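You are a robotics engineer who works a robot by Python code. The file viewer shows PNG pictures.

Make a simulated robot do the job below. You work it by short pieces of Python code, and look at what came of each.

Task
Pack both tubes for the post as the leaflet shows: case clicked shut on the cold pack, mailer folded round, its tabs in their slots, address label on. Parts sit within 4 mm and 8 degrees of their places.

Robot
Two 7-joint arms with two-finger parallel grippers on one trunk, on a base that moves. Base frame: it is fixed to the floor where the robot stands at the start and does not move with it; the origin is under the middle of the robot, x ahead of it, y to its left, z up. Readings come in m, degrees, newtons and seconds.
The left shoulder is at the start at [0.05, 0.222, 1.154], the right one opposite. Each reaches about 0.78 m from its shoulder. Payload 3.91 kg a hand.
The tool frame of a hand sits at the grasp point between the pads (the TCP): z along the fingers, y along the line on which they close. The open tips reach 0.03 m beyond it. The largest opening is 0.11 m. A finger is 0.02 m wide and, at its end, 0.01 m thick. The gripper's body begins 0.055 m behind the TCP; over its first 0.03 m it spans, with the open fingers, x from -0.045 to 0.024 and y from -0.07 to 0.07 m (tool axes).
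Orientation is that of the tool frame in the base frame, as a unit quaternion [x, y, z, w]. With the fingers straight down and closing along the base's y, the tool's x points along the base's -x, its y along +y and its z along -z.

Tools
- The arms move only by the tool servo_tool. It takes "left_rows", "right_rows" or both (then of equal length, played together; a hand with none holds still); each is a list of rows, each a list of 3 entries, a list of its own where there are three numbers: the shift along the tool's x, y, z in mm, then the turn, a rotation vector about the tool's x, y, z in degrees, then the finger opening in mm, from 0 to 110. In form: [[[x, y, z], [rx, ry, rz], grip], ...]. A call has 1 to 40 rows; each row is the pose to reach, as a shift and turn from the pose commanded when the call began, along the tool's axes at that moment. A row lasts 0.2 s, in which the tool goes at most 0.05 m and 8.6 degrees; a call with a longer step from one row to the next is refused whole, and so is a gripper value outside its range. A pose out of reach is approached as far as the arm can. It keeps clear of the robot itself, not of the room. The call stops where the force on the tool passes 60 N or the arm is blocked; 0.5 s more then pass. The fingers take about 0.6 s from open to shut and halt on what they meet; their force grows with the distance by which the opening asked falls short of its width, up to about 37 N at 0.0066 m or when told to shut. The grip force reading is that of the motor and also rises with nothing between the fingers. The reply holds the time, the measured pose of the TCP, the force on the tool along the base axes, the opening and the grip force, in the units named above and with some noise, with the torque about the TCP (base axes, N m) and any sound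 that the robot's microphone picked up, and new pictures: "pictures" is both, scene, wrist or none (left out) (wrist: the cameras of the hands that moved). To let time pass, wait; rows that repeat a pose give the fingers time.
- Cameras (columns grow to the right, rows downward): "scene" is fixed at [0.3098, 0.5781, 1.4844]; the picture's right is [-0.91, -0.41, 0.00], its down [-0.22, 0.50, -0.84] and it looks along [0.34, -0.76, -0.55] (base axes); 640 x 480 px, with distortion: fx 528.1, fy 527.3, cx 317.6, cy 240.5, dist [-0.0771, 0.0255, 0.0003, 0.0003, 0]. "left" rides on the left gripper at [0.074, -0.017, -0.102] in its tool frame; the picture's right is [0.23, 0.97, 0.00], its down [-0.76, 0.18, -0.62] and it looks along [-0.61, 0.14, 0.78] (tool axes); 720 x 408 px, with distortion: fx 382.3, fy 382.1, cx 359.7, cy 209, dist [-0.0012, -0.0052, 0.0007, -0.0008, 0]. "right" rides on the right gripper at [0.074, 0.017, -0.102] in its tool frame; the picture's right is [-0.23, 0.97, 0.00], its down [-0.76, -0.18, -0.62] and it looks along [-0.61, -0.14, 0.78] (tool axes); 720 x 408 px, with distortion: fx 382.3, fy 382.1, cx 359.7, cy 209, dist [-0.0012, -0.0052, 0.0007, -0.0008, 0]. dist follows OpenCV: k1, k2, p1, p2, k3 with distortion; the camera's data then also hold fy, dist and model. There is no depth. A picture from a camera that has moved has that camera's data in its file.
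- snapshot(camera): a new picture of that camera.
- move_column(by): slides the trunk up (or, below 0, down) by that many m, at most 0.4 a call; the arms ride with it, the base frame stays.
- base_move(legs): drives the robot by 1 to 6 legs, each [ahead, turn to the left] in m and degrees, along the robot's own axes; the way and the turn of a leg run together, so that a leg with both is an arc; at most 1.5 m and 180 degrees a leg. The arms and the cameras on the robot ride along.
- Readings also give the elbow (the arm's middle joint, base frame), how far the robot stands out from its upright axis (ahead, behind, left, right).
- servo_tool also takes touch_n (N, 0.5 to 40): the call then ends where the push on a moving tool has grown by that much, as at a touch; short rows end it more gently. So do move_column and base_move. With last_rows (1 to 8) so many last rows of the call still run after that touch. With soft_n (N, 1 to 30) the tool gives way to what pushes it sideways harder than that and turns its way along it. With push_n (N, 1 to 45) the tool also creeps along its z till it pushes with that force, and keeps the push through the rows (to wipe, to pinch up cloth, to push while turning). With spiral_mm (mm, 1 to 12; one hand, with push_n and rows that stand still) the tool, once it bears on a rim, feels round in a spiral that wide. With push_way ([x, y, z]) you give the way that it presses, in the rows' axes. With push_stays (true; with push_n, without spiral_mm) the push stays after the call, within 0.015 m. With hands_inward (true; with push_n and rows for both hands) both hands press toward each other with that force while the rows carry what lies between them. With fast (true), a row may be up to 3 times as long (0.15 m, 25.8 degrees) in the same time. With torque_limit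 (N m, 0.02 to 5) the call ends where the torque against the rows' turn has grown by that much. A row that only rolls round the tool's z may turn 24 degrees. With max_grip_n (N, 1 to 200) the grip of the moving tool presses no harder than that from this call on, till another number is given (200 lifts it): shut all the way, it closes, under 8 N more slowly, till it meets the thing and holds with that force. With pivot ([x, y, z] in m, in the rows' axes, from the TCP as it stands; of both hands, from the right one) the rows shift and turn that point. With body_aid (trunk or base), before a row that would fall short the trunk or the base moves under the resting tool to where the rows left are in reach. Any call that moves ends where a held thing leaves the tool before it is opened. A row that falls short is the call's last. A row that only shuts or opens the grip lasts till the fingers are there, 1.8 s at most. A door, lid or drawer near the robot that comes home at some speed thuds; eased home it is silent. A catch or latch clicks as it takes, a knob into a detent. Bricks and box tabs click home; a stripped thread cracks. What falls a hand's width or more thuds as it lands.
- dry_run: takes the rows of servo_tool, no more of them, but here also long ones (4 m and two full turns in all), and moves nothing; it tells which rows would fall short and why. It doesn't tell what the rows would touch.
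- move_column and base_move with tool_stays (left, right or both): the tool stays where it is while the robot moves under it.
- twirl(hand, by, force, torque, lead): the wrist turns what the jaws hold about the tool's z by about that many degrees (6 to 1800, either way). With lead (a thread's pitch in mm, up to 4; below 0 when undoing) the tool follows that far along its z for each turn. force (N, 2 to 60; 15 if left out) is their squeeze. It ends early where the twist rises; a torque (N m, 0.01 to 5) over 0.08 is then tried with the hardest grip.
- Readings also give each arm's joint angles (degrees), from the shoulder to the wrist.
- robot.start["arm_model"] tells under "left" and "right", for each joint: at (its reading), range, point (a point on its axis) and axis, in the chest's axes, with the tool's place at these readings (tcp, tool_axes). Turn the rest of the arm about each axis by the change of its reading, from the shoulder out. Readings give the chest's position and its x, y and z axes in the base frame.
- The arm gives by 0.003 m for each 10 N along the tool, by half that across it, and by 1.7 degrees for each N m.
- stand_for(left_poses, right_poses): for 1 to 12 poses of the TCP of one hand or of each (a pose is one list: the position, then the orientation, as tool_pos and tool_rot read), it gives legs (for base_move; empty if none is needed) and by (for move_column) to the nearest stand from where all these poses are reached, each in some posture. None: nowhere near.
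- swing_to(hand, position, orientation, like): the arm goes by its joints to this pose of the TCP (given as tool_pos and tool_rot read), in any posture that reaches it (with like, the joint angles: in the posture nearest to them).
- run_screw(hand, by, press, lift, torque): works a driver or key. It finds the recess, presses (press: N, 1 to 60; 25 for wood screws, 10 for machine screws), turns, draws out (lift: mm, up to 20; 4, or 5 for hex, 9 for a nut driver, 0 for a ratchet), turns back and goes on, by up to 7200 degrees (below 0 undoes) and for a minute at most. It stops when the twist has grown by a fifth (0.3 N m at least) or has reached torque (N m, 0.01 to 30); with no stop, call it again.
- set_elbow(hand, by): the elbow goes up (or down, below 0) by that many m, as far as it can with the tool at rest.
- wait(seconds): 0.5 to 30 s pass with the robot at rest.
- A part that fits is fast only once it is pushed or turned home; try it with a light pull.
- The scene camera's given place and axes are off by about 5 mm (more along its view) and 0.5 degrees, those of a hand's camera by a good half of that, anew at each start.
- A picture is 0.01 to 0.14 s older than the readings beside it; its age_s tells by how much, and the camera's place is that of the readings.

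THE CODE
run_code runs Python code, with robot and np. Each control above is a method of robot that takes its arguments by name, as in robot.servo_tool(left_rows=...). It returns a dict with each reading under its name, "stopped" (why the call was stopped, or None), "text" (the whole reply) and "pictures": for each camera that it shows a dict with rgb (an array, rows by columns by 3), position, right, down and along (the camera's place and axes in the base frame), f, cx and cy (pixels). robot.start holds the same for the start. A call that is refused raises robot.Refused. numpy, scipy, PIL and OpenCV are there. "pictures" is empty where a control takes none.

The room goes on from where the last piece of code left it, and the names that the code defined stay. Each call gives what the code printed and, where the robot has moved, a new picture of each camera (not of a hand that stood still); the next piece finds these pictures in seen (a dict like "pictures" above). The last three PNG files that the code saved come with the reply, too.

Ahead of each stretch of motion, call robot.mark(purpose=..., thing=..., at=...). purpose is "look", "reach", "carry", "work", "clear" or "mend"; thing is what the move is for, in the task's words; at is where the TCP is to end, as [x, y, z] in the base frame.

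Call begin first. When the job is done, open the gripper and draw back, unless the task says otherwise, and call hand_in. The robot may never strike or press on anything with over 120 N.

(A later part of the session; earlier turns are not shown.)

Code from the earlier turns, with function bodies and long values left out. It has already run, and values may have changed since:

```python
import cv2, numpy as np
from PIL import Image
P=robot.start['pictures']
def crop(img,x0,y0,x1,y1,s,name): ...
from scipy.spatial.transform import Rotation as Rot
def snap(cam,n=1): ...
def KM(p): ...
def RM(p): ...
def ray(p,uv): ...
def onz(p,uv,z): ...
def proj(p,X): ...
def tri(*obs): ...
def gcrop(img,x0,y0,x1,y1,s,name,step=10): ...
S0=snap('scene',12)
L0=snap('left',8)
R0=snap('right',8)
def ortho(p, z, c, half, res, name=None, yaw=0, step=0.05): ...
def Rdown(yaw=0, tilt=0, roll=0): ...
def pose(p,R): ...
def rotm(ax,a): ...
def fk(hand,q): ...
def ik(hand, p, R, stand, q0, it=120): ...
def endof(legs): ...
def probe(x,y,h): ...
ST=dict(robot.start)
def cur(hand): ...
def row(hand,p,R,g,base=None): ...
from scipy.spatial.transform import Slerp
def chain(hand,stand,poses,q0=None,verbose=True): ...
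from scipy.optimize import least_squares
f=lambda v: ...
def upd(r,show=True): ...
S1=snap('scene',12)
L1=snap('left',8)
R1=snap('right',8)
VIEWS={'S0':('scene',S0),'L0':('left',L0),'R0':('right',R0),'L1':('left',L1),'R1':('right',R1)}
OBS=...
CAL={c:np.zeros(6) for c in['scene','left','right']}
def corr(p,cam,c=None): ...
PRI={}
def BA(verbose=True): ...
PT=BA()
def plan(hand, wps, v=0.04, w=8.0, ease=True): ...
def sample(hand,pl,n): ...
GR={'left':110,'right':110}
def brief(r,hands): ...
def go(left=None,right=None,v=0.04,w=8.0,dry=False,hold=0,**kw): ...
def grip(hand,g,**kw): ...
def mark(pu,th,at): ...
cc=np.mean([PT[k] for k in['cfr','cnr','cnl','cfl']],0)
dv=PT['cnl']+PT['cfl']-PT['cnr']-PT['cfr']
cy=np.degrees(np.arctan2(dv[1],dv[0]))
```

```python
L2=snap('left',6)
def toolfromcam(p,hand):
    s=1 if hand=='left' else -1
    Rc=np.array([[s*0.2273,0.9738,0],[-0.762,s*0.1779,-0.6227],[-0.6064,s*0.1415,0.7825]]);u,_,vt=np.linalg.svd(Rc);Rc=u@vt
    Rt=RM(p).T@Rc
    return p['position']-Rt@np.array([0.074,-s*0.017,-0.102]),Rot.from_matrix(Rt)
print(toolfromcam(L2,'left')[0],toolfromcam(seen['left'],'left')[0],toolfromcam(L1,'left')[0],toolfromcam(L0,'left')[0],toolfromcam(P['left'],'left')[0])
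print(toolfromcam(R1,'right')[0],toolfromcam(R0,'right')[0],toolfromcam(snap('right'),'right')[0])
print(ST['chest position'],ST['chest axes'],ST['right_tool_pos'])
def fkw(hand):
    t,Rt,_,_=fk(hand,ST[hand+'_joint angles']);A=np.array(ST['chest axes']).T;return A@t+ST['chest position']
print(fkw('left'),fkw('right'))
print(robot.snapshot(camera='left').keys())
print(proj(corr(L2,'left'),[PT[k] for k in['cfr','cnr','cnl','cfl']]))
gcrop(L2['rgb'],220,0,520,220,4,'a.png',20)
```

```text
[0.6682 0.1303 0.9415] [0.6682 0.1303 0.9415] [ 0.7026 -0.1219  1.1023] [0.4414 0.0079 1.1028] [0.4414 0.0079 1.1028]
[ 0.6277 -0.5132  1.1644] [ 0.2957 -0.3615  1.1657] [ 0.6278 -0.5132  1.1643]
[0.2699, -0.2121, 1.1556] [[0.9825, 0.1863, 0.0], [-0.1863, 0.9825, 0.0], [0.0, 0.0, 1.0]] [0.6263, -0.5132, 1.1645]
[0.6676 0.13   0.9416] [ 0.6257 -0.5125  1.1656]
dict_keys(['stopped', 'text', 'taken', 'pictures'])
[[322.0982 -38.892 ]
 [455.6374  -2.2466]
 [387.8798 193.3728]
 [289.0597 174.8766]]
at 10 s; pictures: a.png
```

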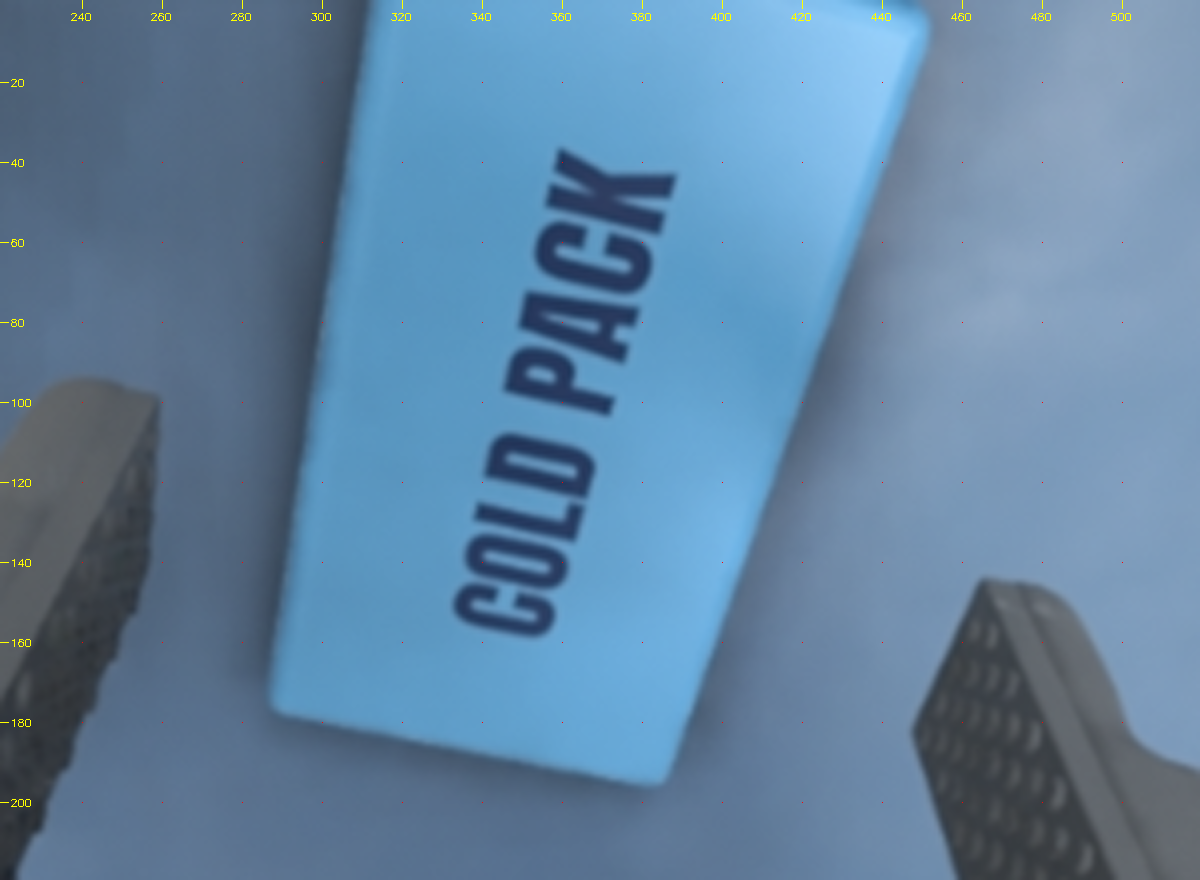

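```python
VIEWS['L2']=('left',L2)
OBS['cnr']['L2']=(453.5,3.5);OBS['cnl']['L2']=(385.5,196.5);OBS['cfl']['L2']=(287,177.3)
PT=BA()
def tool2w(p,hand,X):
    t,R=toolfromcam(p,hand);return t+R.apply(X)
for nm,p,h,o in [('L2',L2,'left',0.0797),('L1',L1,'left',0.11),('R1',R1,'right',0.11)]:
    X=[[sx*0.01,sy*o/2,0.03] for sy in(-1,1) for sx in(1,-1)]
    print(nm,proj(corr(p,h),tool2w(p,h,X)).round(1).tolist())
gcrop(L1['rgb'],170,70,540,210,4,'a.png',20)
gcrop(R1['rgb'],180,80,550,220,4,'b.png',20)
```

```text
scene [-2.6  1.3 -2.6] [-0.    0.31  0.28]
left [-1.   1.7 -1. ] [ 0.11  0.05 -0.04]
right [ 1.2 -4.1 -0.7] [ 0.11  0.09 -0.09]
f1n [ 0.4823 -0.0585  0.8604] [0.1 0.1 0.1]
f1f [ 0.5422 -0.038   0.8603] [0.1 0.1 0.2]
rnl [ 0.5492 -0.2503  0.8606] [0.1 0.2 0.2]
rfl [ 0.6052 -0.2314  0.8606] [0.4 0.2 0.2]
rnr [ 0.5836 -0.3503  0.8595] [0.1 0.1]
rfr [ 0.6387 -0.3303  0.8604] [0.3 0.2]
labnr [ 0.5775 -0.1014  0.9324] [0.3 0.2]
labnl [ 0.5693 -0.0576  0.9326] [0.1 0.2 0.3]
labfl [ 0.6489 -0.0431  0.9327] [0.2 0.1]
cfr [0.7108 0.0897 0.8673] [0.2 0.1]
cnr [0.6569 0.0731 0.8676] [0.2 0.4 0.5 0.2]
cnl [0.6273 0.1714 0.8677] [0.3 0.3 0.  0.1]
cfl [0.6816 0.1881 0.8675] [0.1 0.1 0.4 0.2]
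f2r [ 0.8003 -0.283   0.8603] [0.3 0.1]
k1 [ 0.904  -0.4118  0.877 ] [0.1 0.1]
k2 [ 0.8552 -0.387   0.8773] [0.1 0.1]
k4 [ 0.8581 -0.4965  0.8781] [0.1 0. ]
rk1 [ 0.7905 -0.358   0.8875] [0.1 0.1]
rk3 [ 0.7577 -0.4489  0.8887] [0.1 0. ]
capA [ 0.7734 -0.3798  0.949 ] [0.1 0.1]
capB [ 0.7748 -0.4277  0.9492] [0.1 0.1]
lidnr [ 0.9355 -0.3682  0.8666] [0.2 0.1]
L2 [[261.5, 102.6], [257.8, 149.4], [465.0, 146.6], [446.5, 186.9]]
L1 [[219.0, 93.4], [218.7, 141.6], [500.2, 154.3], [479.4, 193.5]]
R1 [[217.2, 168.2], [238.1, 206.5], [499.0, 109.8], [499.3, 156.7]]
at 10 s; pictures: a.png, b.png
```

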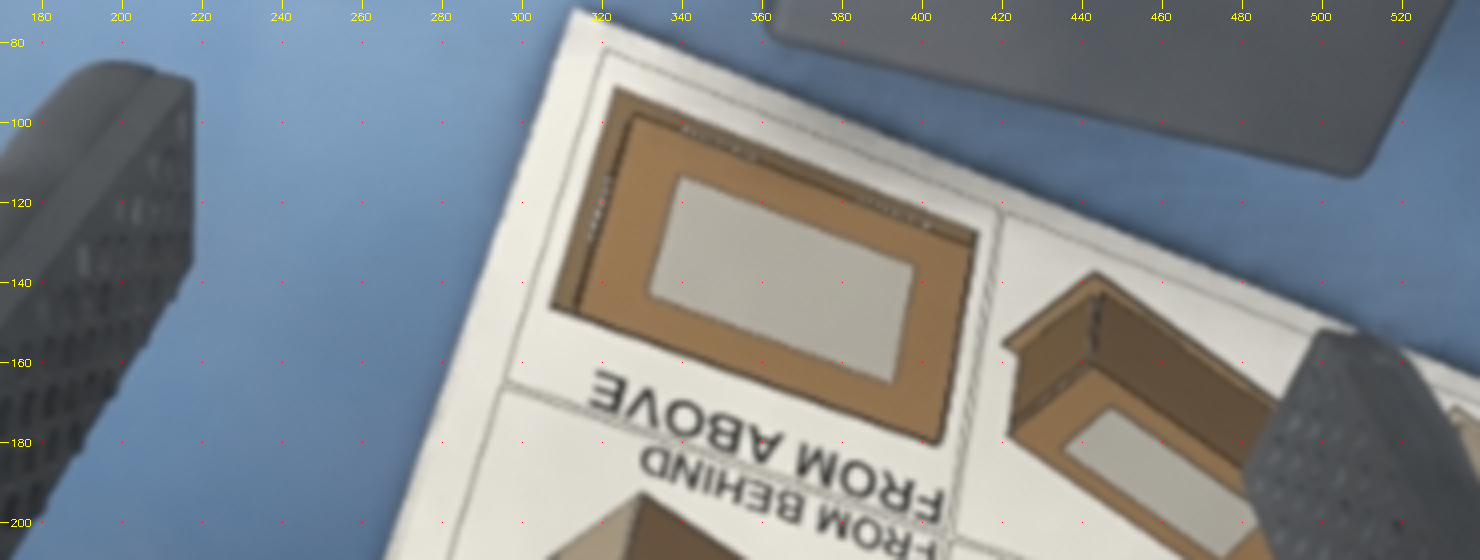

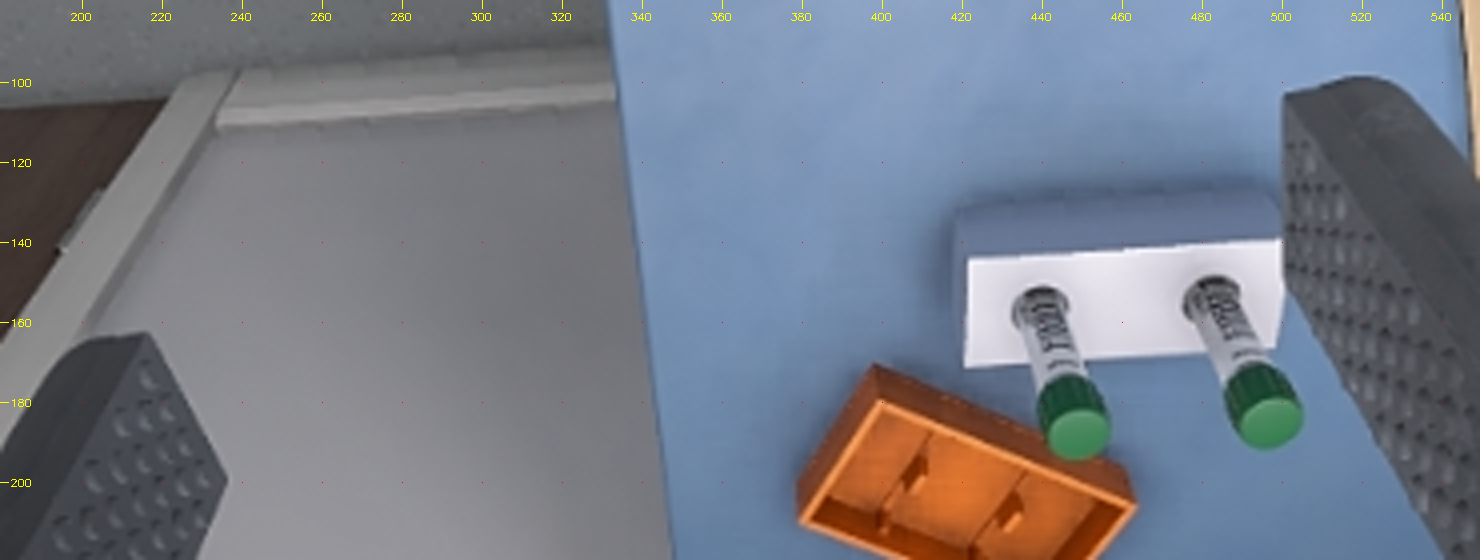

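```python
_cc={}
def cur(hand):
    key=(hand,ST['t'])
    if key not in _cc:
        t,R=toolfromcam(snap(hand),hand);_cc[key]=(t,R)
    return _cc[key]
def yawof(R):
    y=R.apply([0,1,0]);return np.degrees(np.arctan2(-y[0],y[1]))
def where(h):
    t,R=cur(h);print('  cam-derived',h,t,'yaw %.1f'%yawof(R),'z-axis',R.apply([0,0,1]))
cc=np.mean([PT[k] for k in['cfr','cnr','cnl','cfl']],0);print(cc)
mark('reach','cold pack',[cc[0],cc[1],0.8905])
go(left=[([cc[0],cc[1],0.8905],Rdown(cy),72)],touch_n=5)
where('left')
if ST['stopped'] is None:
    grip('left',40,max_grip_n=15);where('left')
```

```text
[0.6691 0.1306 0.8675]
t 12.4 stopped: None
  left pos [0.6689, 0.1296, 0.8908] rot [0.803, -0.597, 0.0, -0.001] F [-0.3, -0.2, 0.1] T [-0.01, -0.02, -0.02] open 0.0723 gf 0.0 q [96.8, 51.3, -113.1, 98.3, -88.3, 71.7, -38.1]
  > left joints allow a turn about the tool's z of: [130.0, -210.0]
  cam-derived left [0.6705 0.1304 0.8918] yaw 106.6 z-axis [ 0.0007 -0.0003 -1.    ]
t 13.6 stopped: None
  left pos [0.67, 0.1298, 0.8915] rot [0.803, -0.597, 0.0, -0.001] F [0.4, 0.3, 0.2] T [-0.01, 0.03, 0.01] open 0.0575 gf 13.8 q [96.8, 51.3, -113.1, 98.3, -88.3, 71.8, -38.1]
  > left_mean force: [-0.06, -0.14, 0.06]
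  > right_mean force: [-0.09, -0.24, -0.05]
  > left joints allow a turn about the tool's z of: [130.0, -210.0]
  cam-derived left [0.6695 0.1286 0.892 ] yaw 106.7 z-axis [ 0.0007  0.0008 -1.    ]
at 14 s; pictures: scene, left
```

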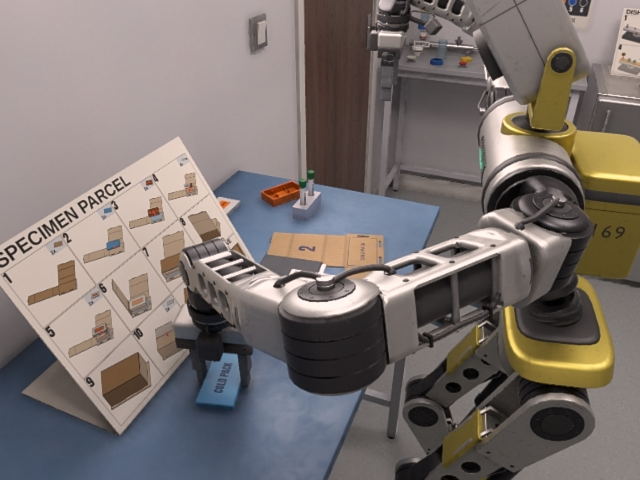

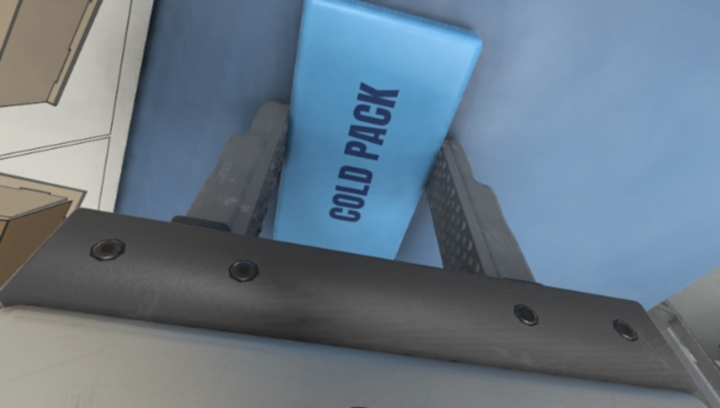

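```python
def cur(hand):
    key=(hand,ST['t'],'f')
    if key not in _cc:
        t,R=toolfromcam(snap(hand),hand)
        _cc[key]=((t+np.array(ST[hand+'_tool_pos']))/2,Rot.concatenate([R,Rot.from_quat(ST[hand+'_tool_rot'])]).mean())
    return _cc[key]
def view(hand,n=6):
    p=snap(hand,n)
    if hand!='scene':
        t,R=toolfromcam(p,hand);p['position']=p['position']+cur(hand)[0]-t
    return p
L3=view('left');coldgrip=cur('left')
MC=np.mean([PT[k] for k in['rnl','rfl','rnr','rfr']],0);dv=PT['f1n']+PT['f1f']-PT['rnr']-PT['rfr'];MY=np.degrees(np.arctan2(dv[1],dv[0]))-90;print(MC,MY)
def M2W(u,v,z):
    c,s=np.cos(np.radians(MY)),np.sin(np.radians(MY));return np.array([MC[0]+(c*u-s*v)/1000,MC[1]+(s*u+c*v)/1000,z])
def W2M(X):
    c,s=np.cos(np.radians(MY)),np.sin(np.radians(MY));d=(np.array(X)-MC)*1000;return np.array([c*d[0]+s*d[1],-s*d[0]+c*d[1],X[2]*1000]).round(1)
def multi(lst,z,c,half,res,name,yaw,step=0.01,axis=0):
    ims=[]
    for p,h in lst:
        ortho(corr(p,h),z,c,half,res,'/tmp/_o.jpg',yaw,step);ims.append(np.array(Image.open('/tmp/_o.jpg')))
    Image.fromarray(np.concatenate(ims,axis)).save(name)
multi([(S1,'scene'),(R0,'right'),(L0,'left')],0.8603,M2W(0,100,0),(0.05,0.18),0.00025,'a.png',MY,0.02)
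multi([(S1,'scene'),(R1,'right'),(L1,'left')],0.8603,M2W(80,0,0),(0.14,0.075),0.0003,'b.png',MY,0.02,1)
multi([(L3,'left')],0.8675,coldgrip[0],(0.04,0.065),0.00015,'c.png',yawof(coldgrip[1])-90,0.01)
```

```text
[ 0.5942 -0.2906  0.8603] 18.70475207131095
at 14 s; pictures: a.png, b.png, c.png
```

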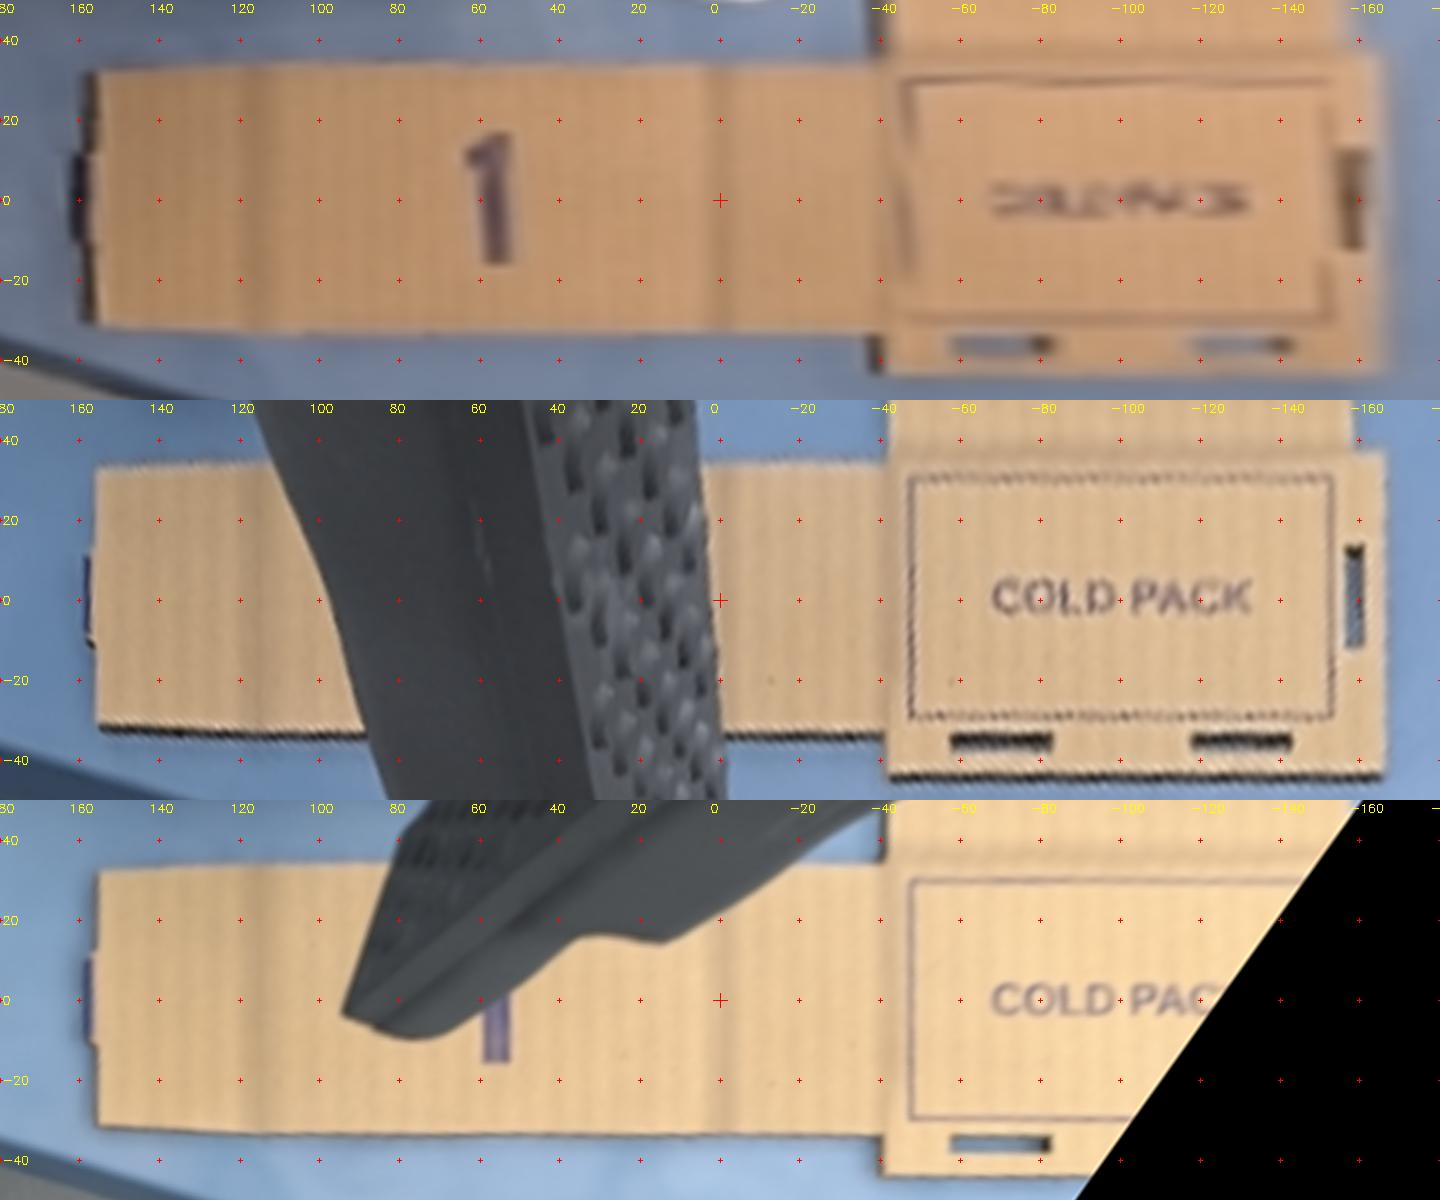

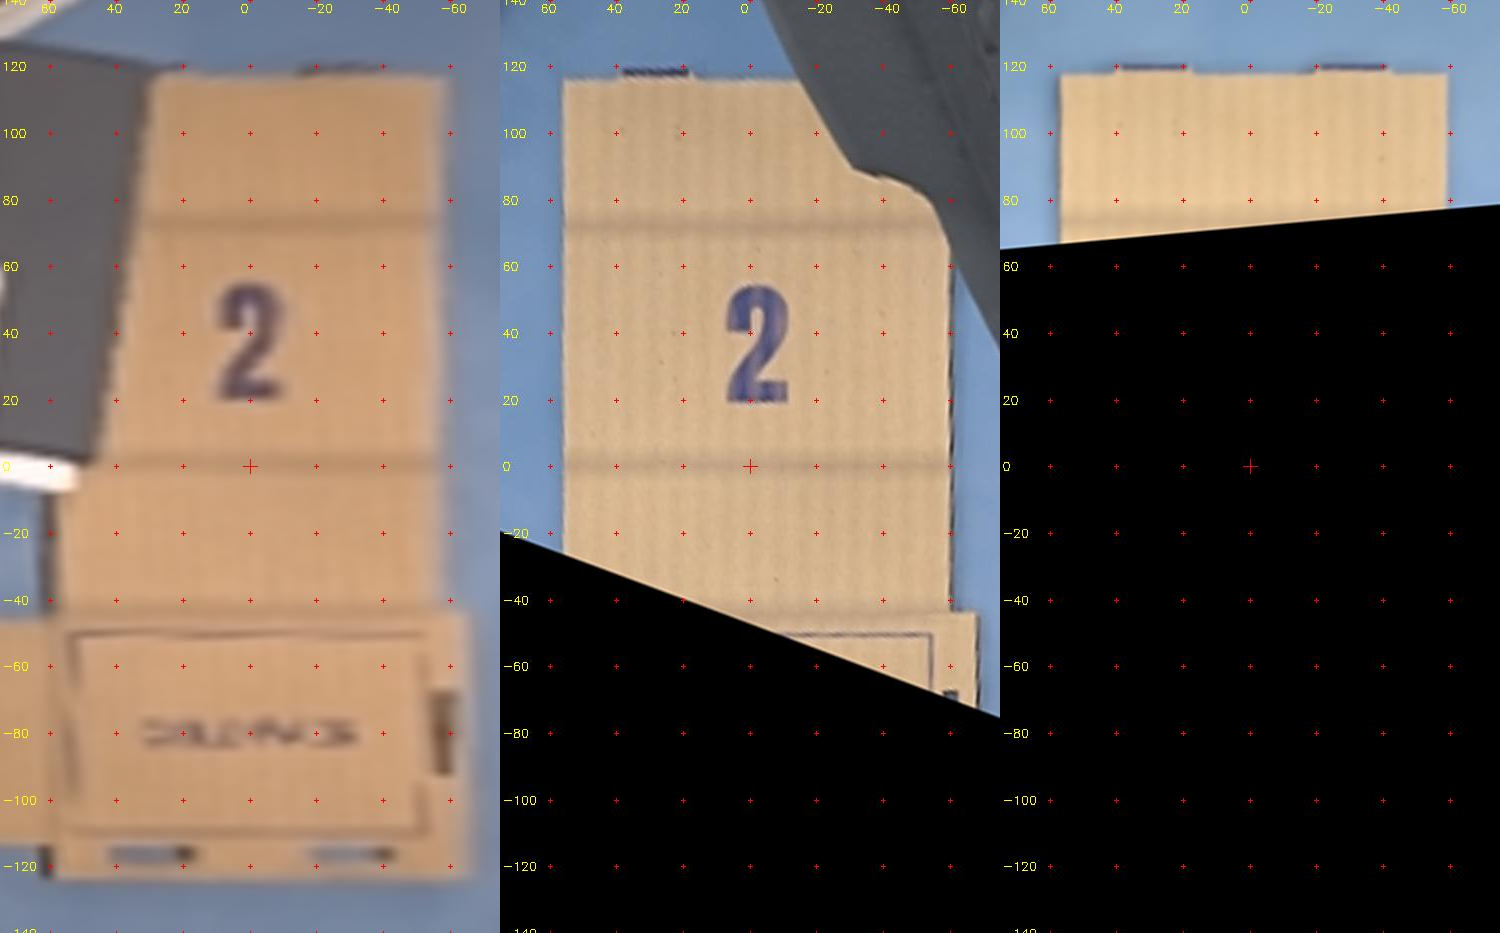

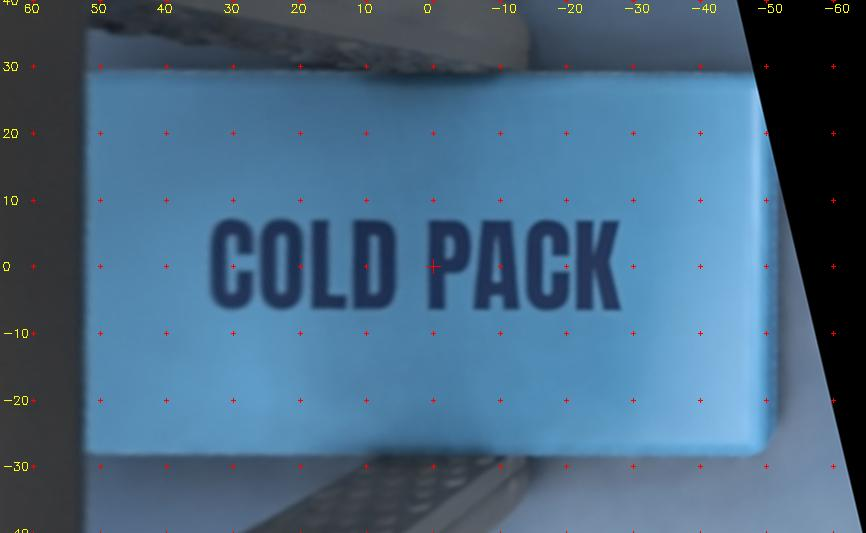

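```python
tg=M2W(0.3,-2.3,0.8945)
mark('carry','cold pack',tg)
p,_=cur('left')
go(left=[([p[0]-0.003,p[1]-0.003,0.93],Rdown(cy),40),([0.655,0.09,0.985],Rdown(cy),40),([0.64,0.03,1.0],Rdown(cy),40),([0.60,-0.2,0.995],Rdown(MY+90),40),(M2W(0,10,0.96),Rdown(MY+90),40),(M2W(0.3,-2.3,0.912),Rdown(MY+90),40)])
where('left');L4=view('left')
multi([(L4,'left')],0.8603,M2W(0,0,0),(0.07,0.11),0.00018,'a.png',MY,0.01)
multi([(L4,'left')],0.8675+cur('left')[0][2]-coldgrip[0][2],M2W(0,0,0),(0.045,0.07),0.00018,'b.png',MY,0.01)
print(W2M(cur('left')[0]))
```

```text
t 17.0 stopped: None
  left pos [0.5943, -0.2932, 0.9124] rot [0.811, -0.585, -0.001, 0.0] F [0.3, 0.0, -1.3] T [0.03, 0.0, 0.01] open 0.0575 gf 14.0 q [98.8, -13.9, -107.2, 89.0, -80.5, 71.2, 17.8]
  > left joints allow a turn about the tool's z of: [190.0, -160.0]
  cam-derived left [ 0.5946 -0.2928  0.9129] yaw 108.4 z-axis [-0.0021  0.0022 -1.    ]
[ -0.3  -2.2 912.9]
at 17 s; pictures: scene, left, a.png, b.png
```

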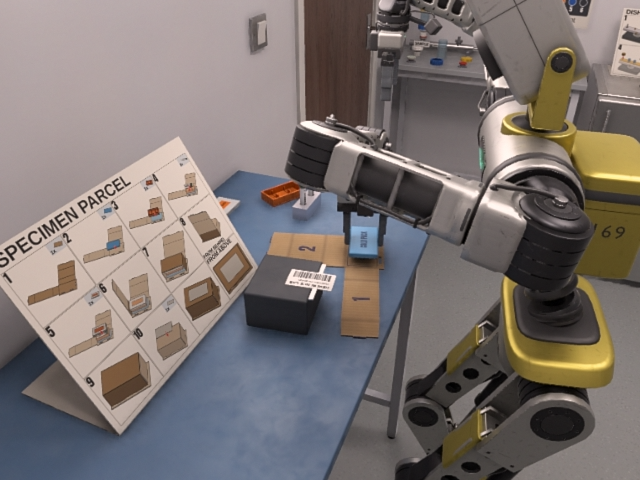

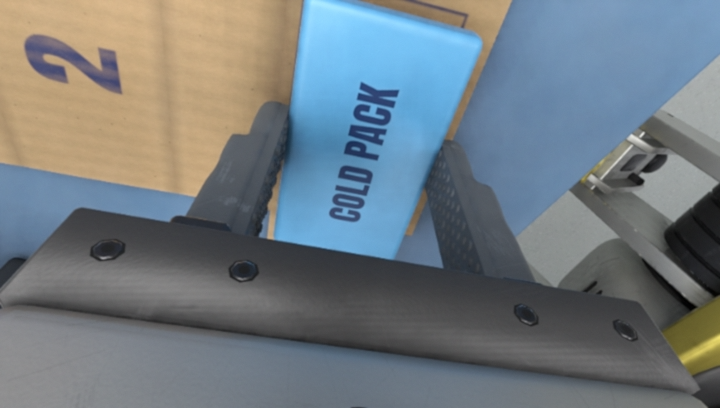

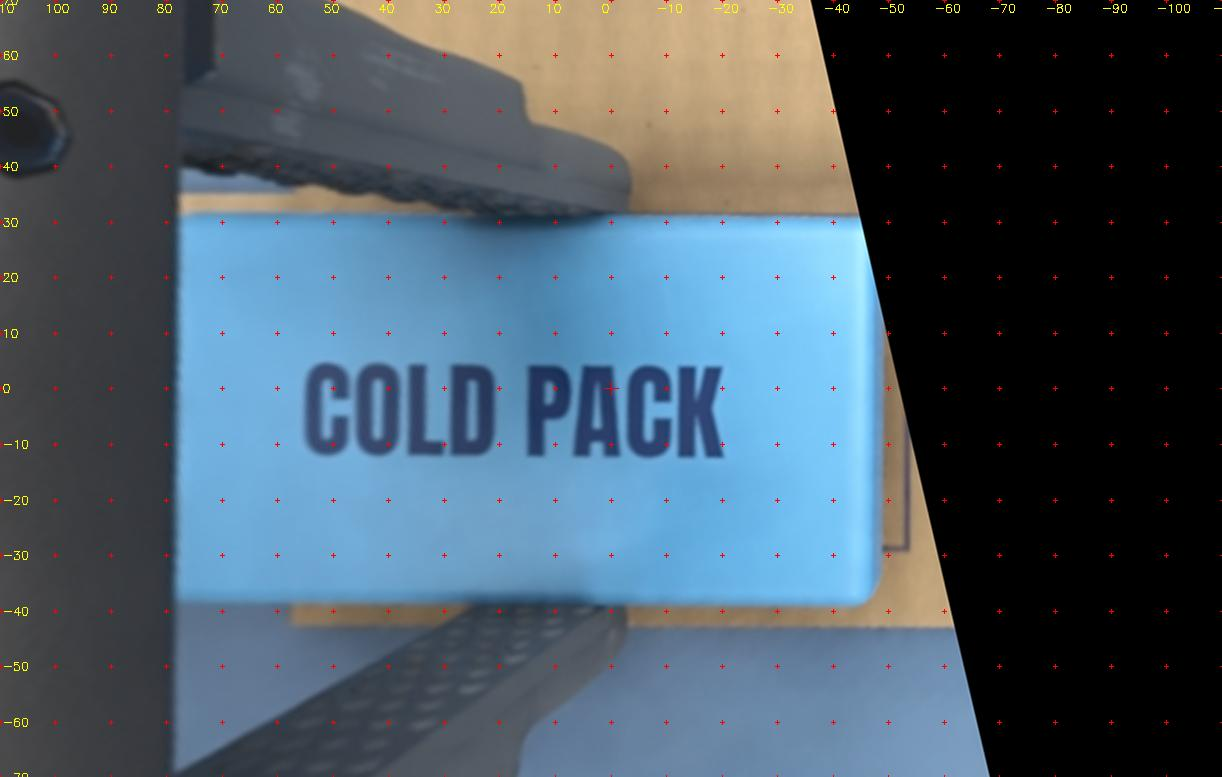

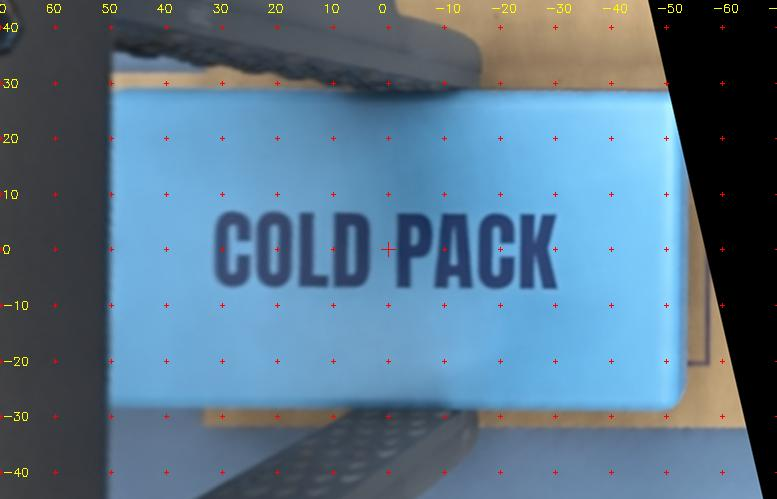

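```python
def dM(u,v,z=0): return M2W(u,v,z/1000)-M2W(0,0,0)
p,R=cur('left')
go(left=[(p+dM(0.5,-0.5,-21),Rdown(MY+90),40)],v=0.003,touch_n=3)
where('left');print(W2M(cur('left')[0]))
```

```text
t 19.6 stopped: stopped in row 9 (left hand): the force on the tool changed by as much as was asked; the commanded pose now lies on the row's line, as far along as the tool got
  left pos [0.5948, -0.293, 0.894] rot [0.814, -0.581, 0.0, 0.001] F [0.2, 0.4, 0.7] T [-0.04, -0.04, 0.02] open 0.0575 gf 13.8 q [96.9, -14.6, -109.1, 88.0, -82.1, 69.6, 18.3]
  > left joints allow a turn about the tool's z of: [190.0, -160.0]
  > stopped in row 9 (left hand): the force on the tool changed by as much as was asked; the commanded pose now lies on the row's line, as far along as the tool got
  cam-derived left [ 0.595  -0.2932  0.8946] yaw 109.0 z-axis [-0.0013 -0.0006 -1.    ]
[ -0.   -2.8 894.6]
at 20 s; pictures: scene, left
```

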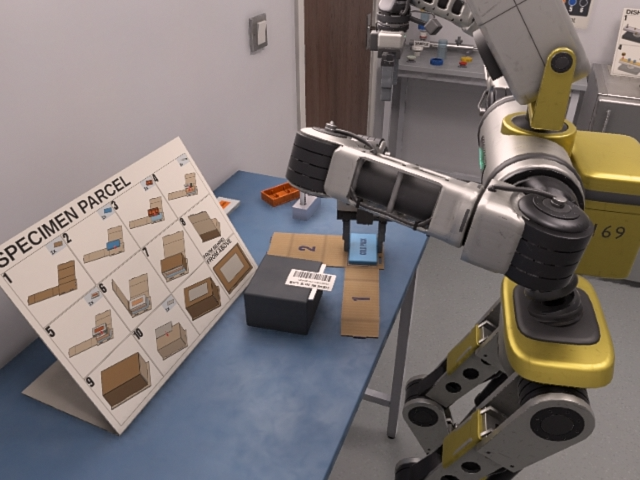

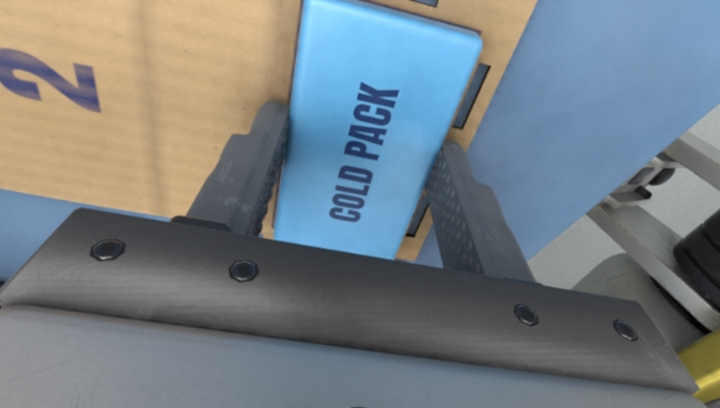

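```python
mark('clear','cold pack',[0.615,-0.09,1.03])
grip('left',72)
p,R=cur('left')
go(left=[(p+[0,0,0.04],R,76),(p+[0,0.05,0.11],Rdown(102,-15),80),([0.615,-0.09,1.03],Rdown(85,-65),85)])
L5=view('left')
Rc=corr(R1,'right');K4=[onz(Rc,u,0.8775) for u in[(441.2,234.2),(464.2,205.8),(399.3,179.3),(379,210.3)]];print(K4)
kc=np.mean(K4,0);dv=K4[0]+K4[1]-K4[2]-K4[3];ky=np.degrees(np.arctan2(dv[1],dv[0]));print(kc,ky,np.linalg.norm(dv)/2,np.linalg.norm(K4[0]-K4[1]))
def stand(): return (*ST['chest position'][:2],ST['robot x, y, heading'][2],ST['chest position'][2])
q,e,el=ik('right',(0.83,-0.445,1.06),Rdown(ky-180),stand(),[109,44,-105,71,-77,93,-27]);print(q,e)
```

```text
t 20.1 stopped: None
  left pos [0.5948, -0.293, 0.8939] rot [0.814, -0.581, 0.0, 0.001] F [0.7, -0.8, -0.6] T [0.01, -0.01, 0.02] open 0.0722 gf 0.0 q [96.9, -14.6, -109.1, 88.0, -82.1, 69.6, 18.3]
  > left_mean force: [0.08, -0.05, -0.14]
  > right_mean force: [0.26, -0.1, -0.09]
  > left joints allow a turn about the tool's z of: [190.0, -160.0]
t 22.8 stopped: None
  left pos [0.6148, -0.0902, 1.0294] rot [-0.567, 0.624, -0.364, -0.395] F [0.0, -0.3, -0.6] T [-0.01, -0.02, -0.02] open 0.0834 gf 0.0 q [69.4, 53.4, -73.5, 112.0, -45.4, 56.1, -66.0]
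  > left joints allow a turn about the tool's z of: [120.0, -290.0]
[array([ 0.9034, -0.412 ,  0.8775]), array([ 0.8551, -0.3871,  0.8775]), array([ 0.8109, -0.4714,  0.8775]), array([ 0.8584, -0.4965,  0.8775])]
[ 0.8569 -0.4417  0.8775] 62.17953591384629 0.0954301754378179 0.054328434471873424
[ 111.526    50.9042 -105.5441   78.2636  -77.1766   94.1131  -25.5001] 4.2629739523065245e-16
at 23 s; pictures: scene, left
```

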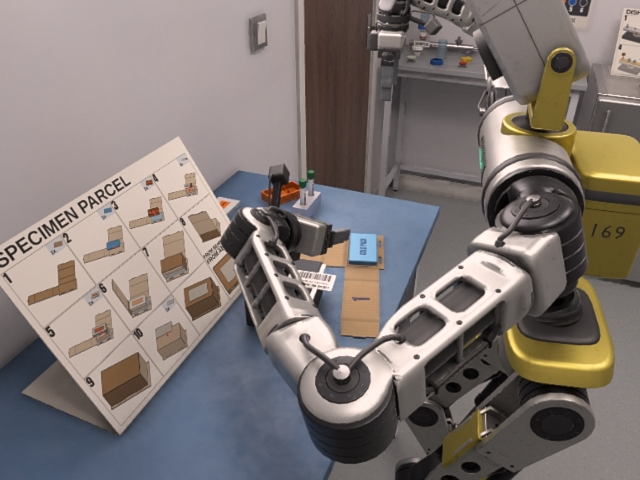

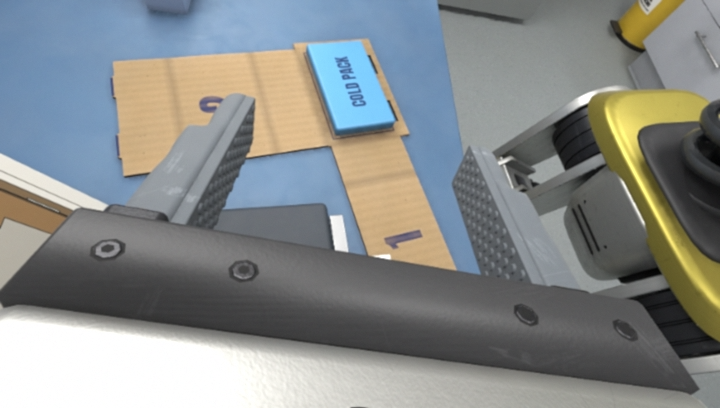

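```python
tp=(0.85,-0.445,1.05)
q,e,el=ik('right',tp,Rdown(ky-180),stand(),[109,44,-105,71,-77,93,-27])
mark('reach','case',[kc[0],kc[1],0.897])
r=robot.swing_to(hand='right',position=list(tp),orientation=list(map(float,Rdown(ky-180).as_quat())),like=list(map(float,q)));upd(r,False);brief(r,['right']);where('right')
R2=view('right')
gcrop(R2['rgb'],240,0,560,150,4,'a.png',20)
gcrop(L5['rgb'],100,25,430,190,4,'b.png',20)
```

```text
t 27.2 stopped: None
  right pos [0.8507, -0.4455, 1.0498] rot [0.856, 0.516, -0.002, 0.001] F [-0.2, 0.0, 0.0] T [0.02, -0.02, -0.01] open 0.1103 gf 0.0 q [108.5, 47.9, -104.3, 71.7, -78.2, 93.6, -28.8]
  cam-derived right [ 0.8506 -0.4453  1.0501] yaw -117.9 z-axis [-0.0027 -0.0021 -1.    ]
at 27 s; pictures: scene, right, a.png, b.png
```

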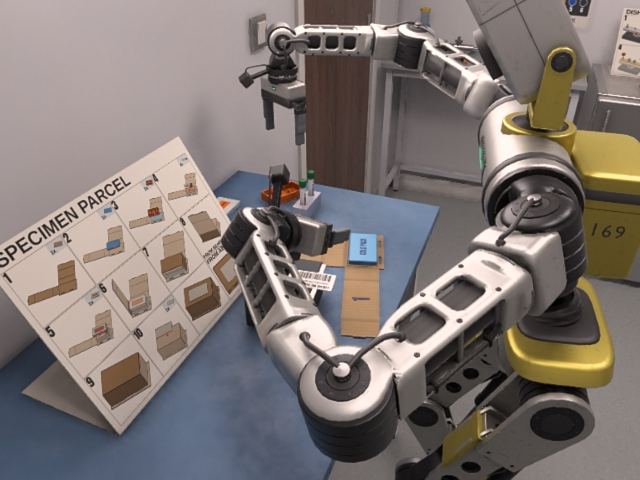

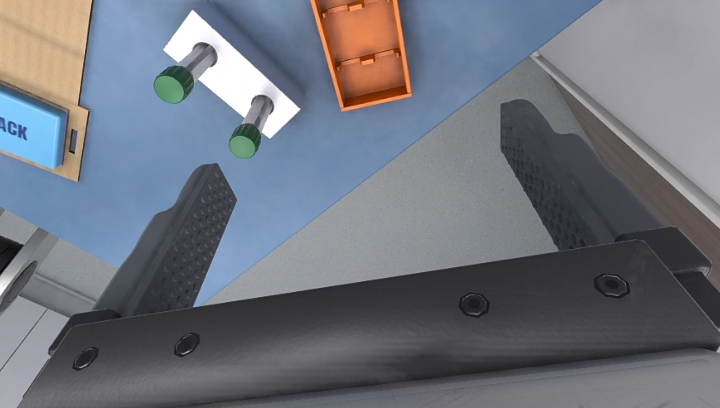

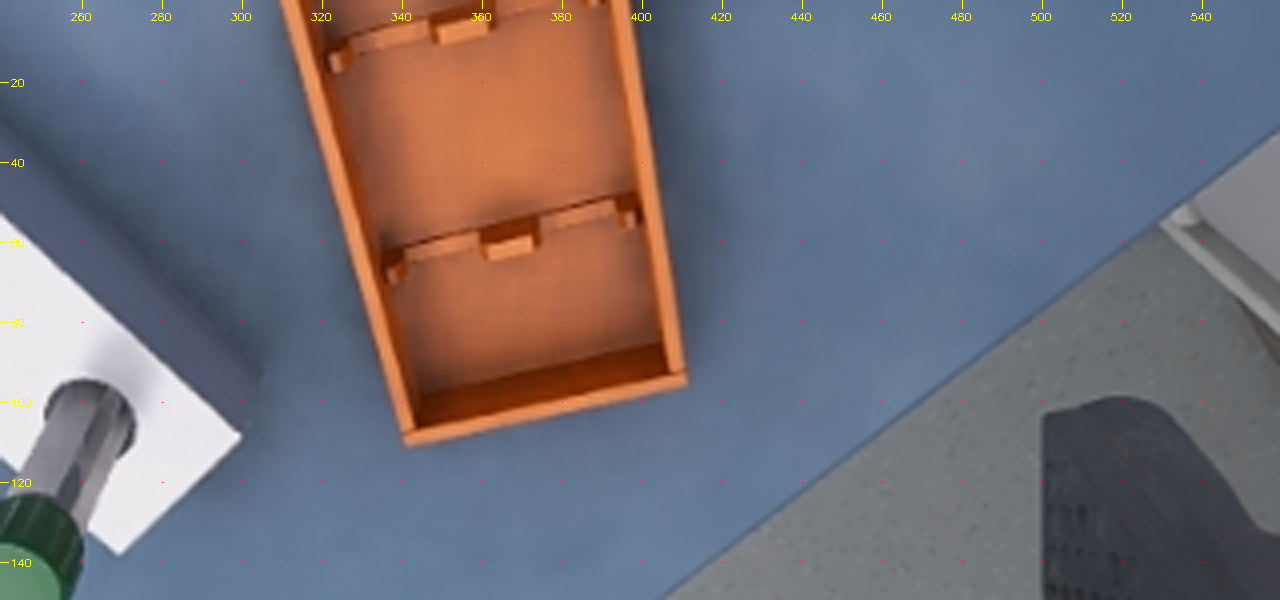

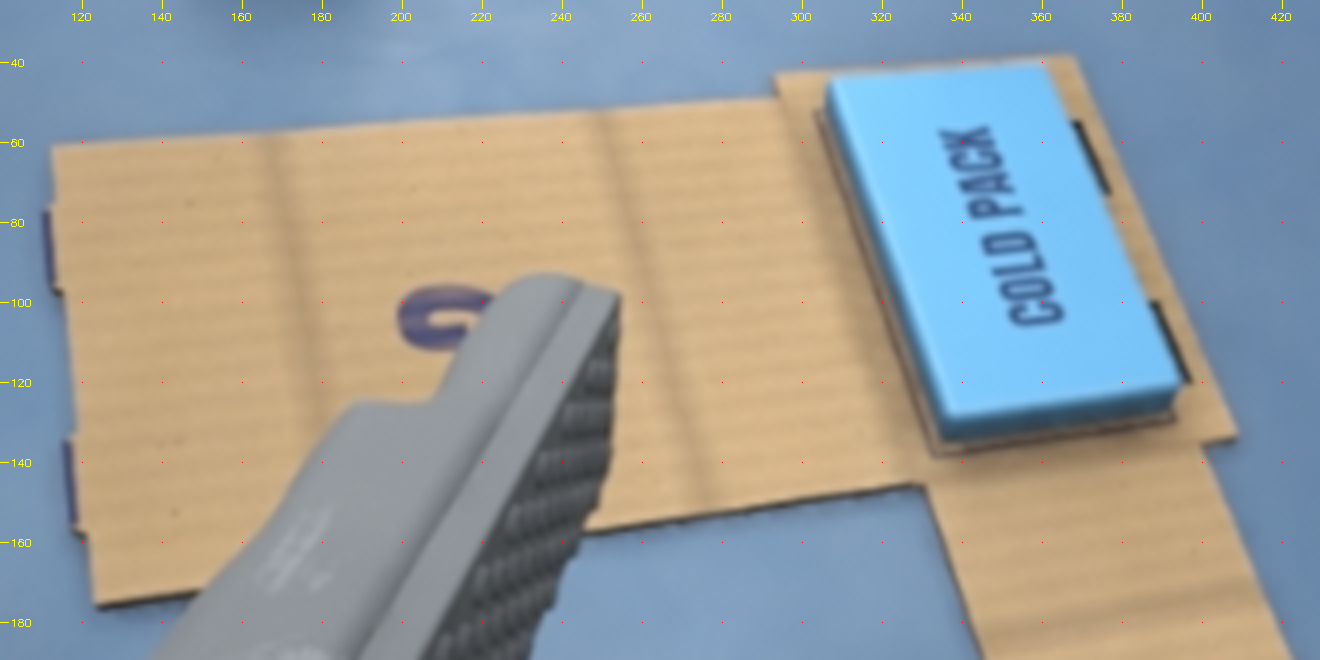

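```python
gcrop(R2['rgb'],0,0,320,200,4,'a.png',10)
gcrop(R1['rgb'],510,0,690,160,6,'b.png',10)
gcrop(S1['rgb'],330,222,395,275,12,'c.png',5)
```

```text
at 27 s; pictures: a.png, b.png, c.png
```

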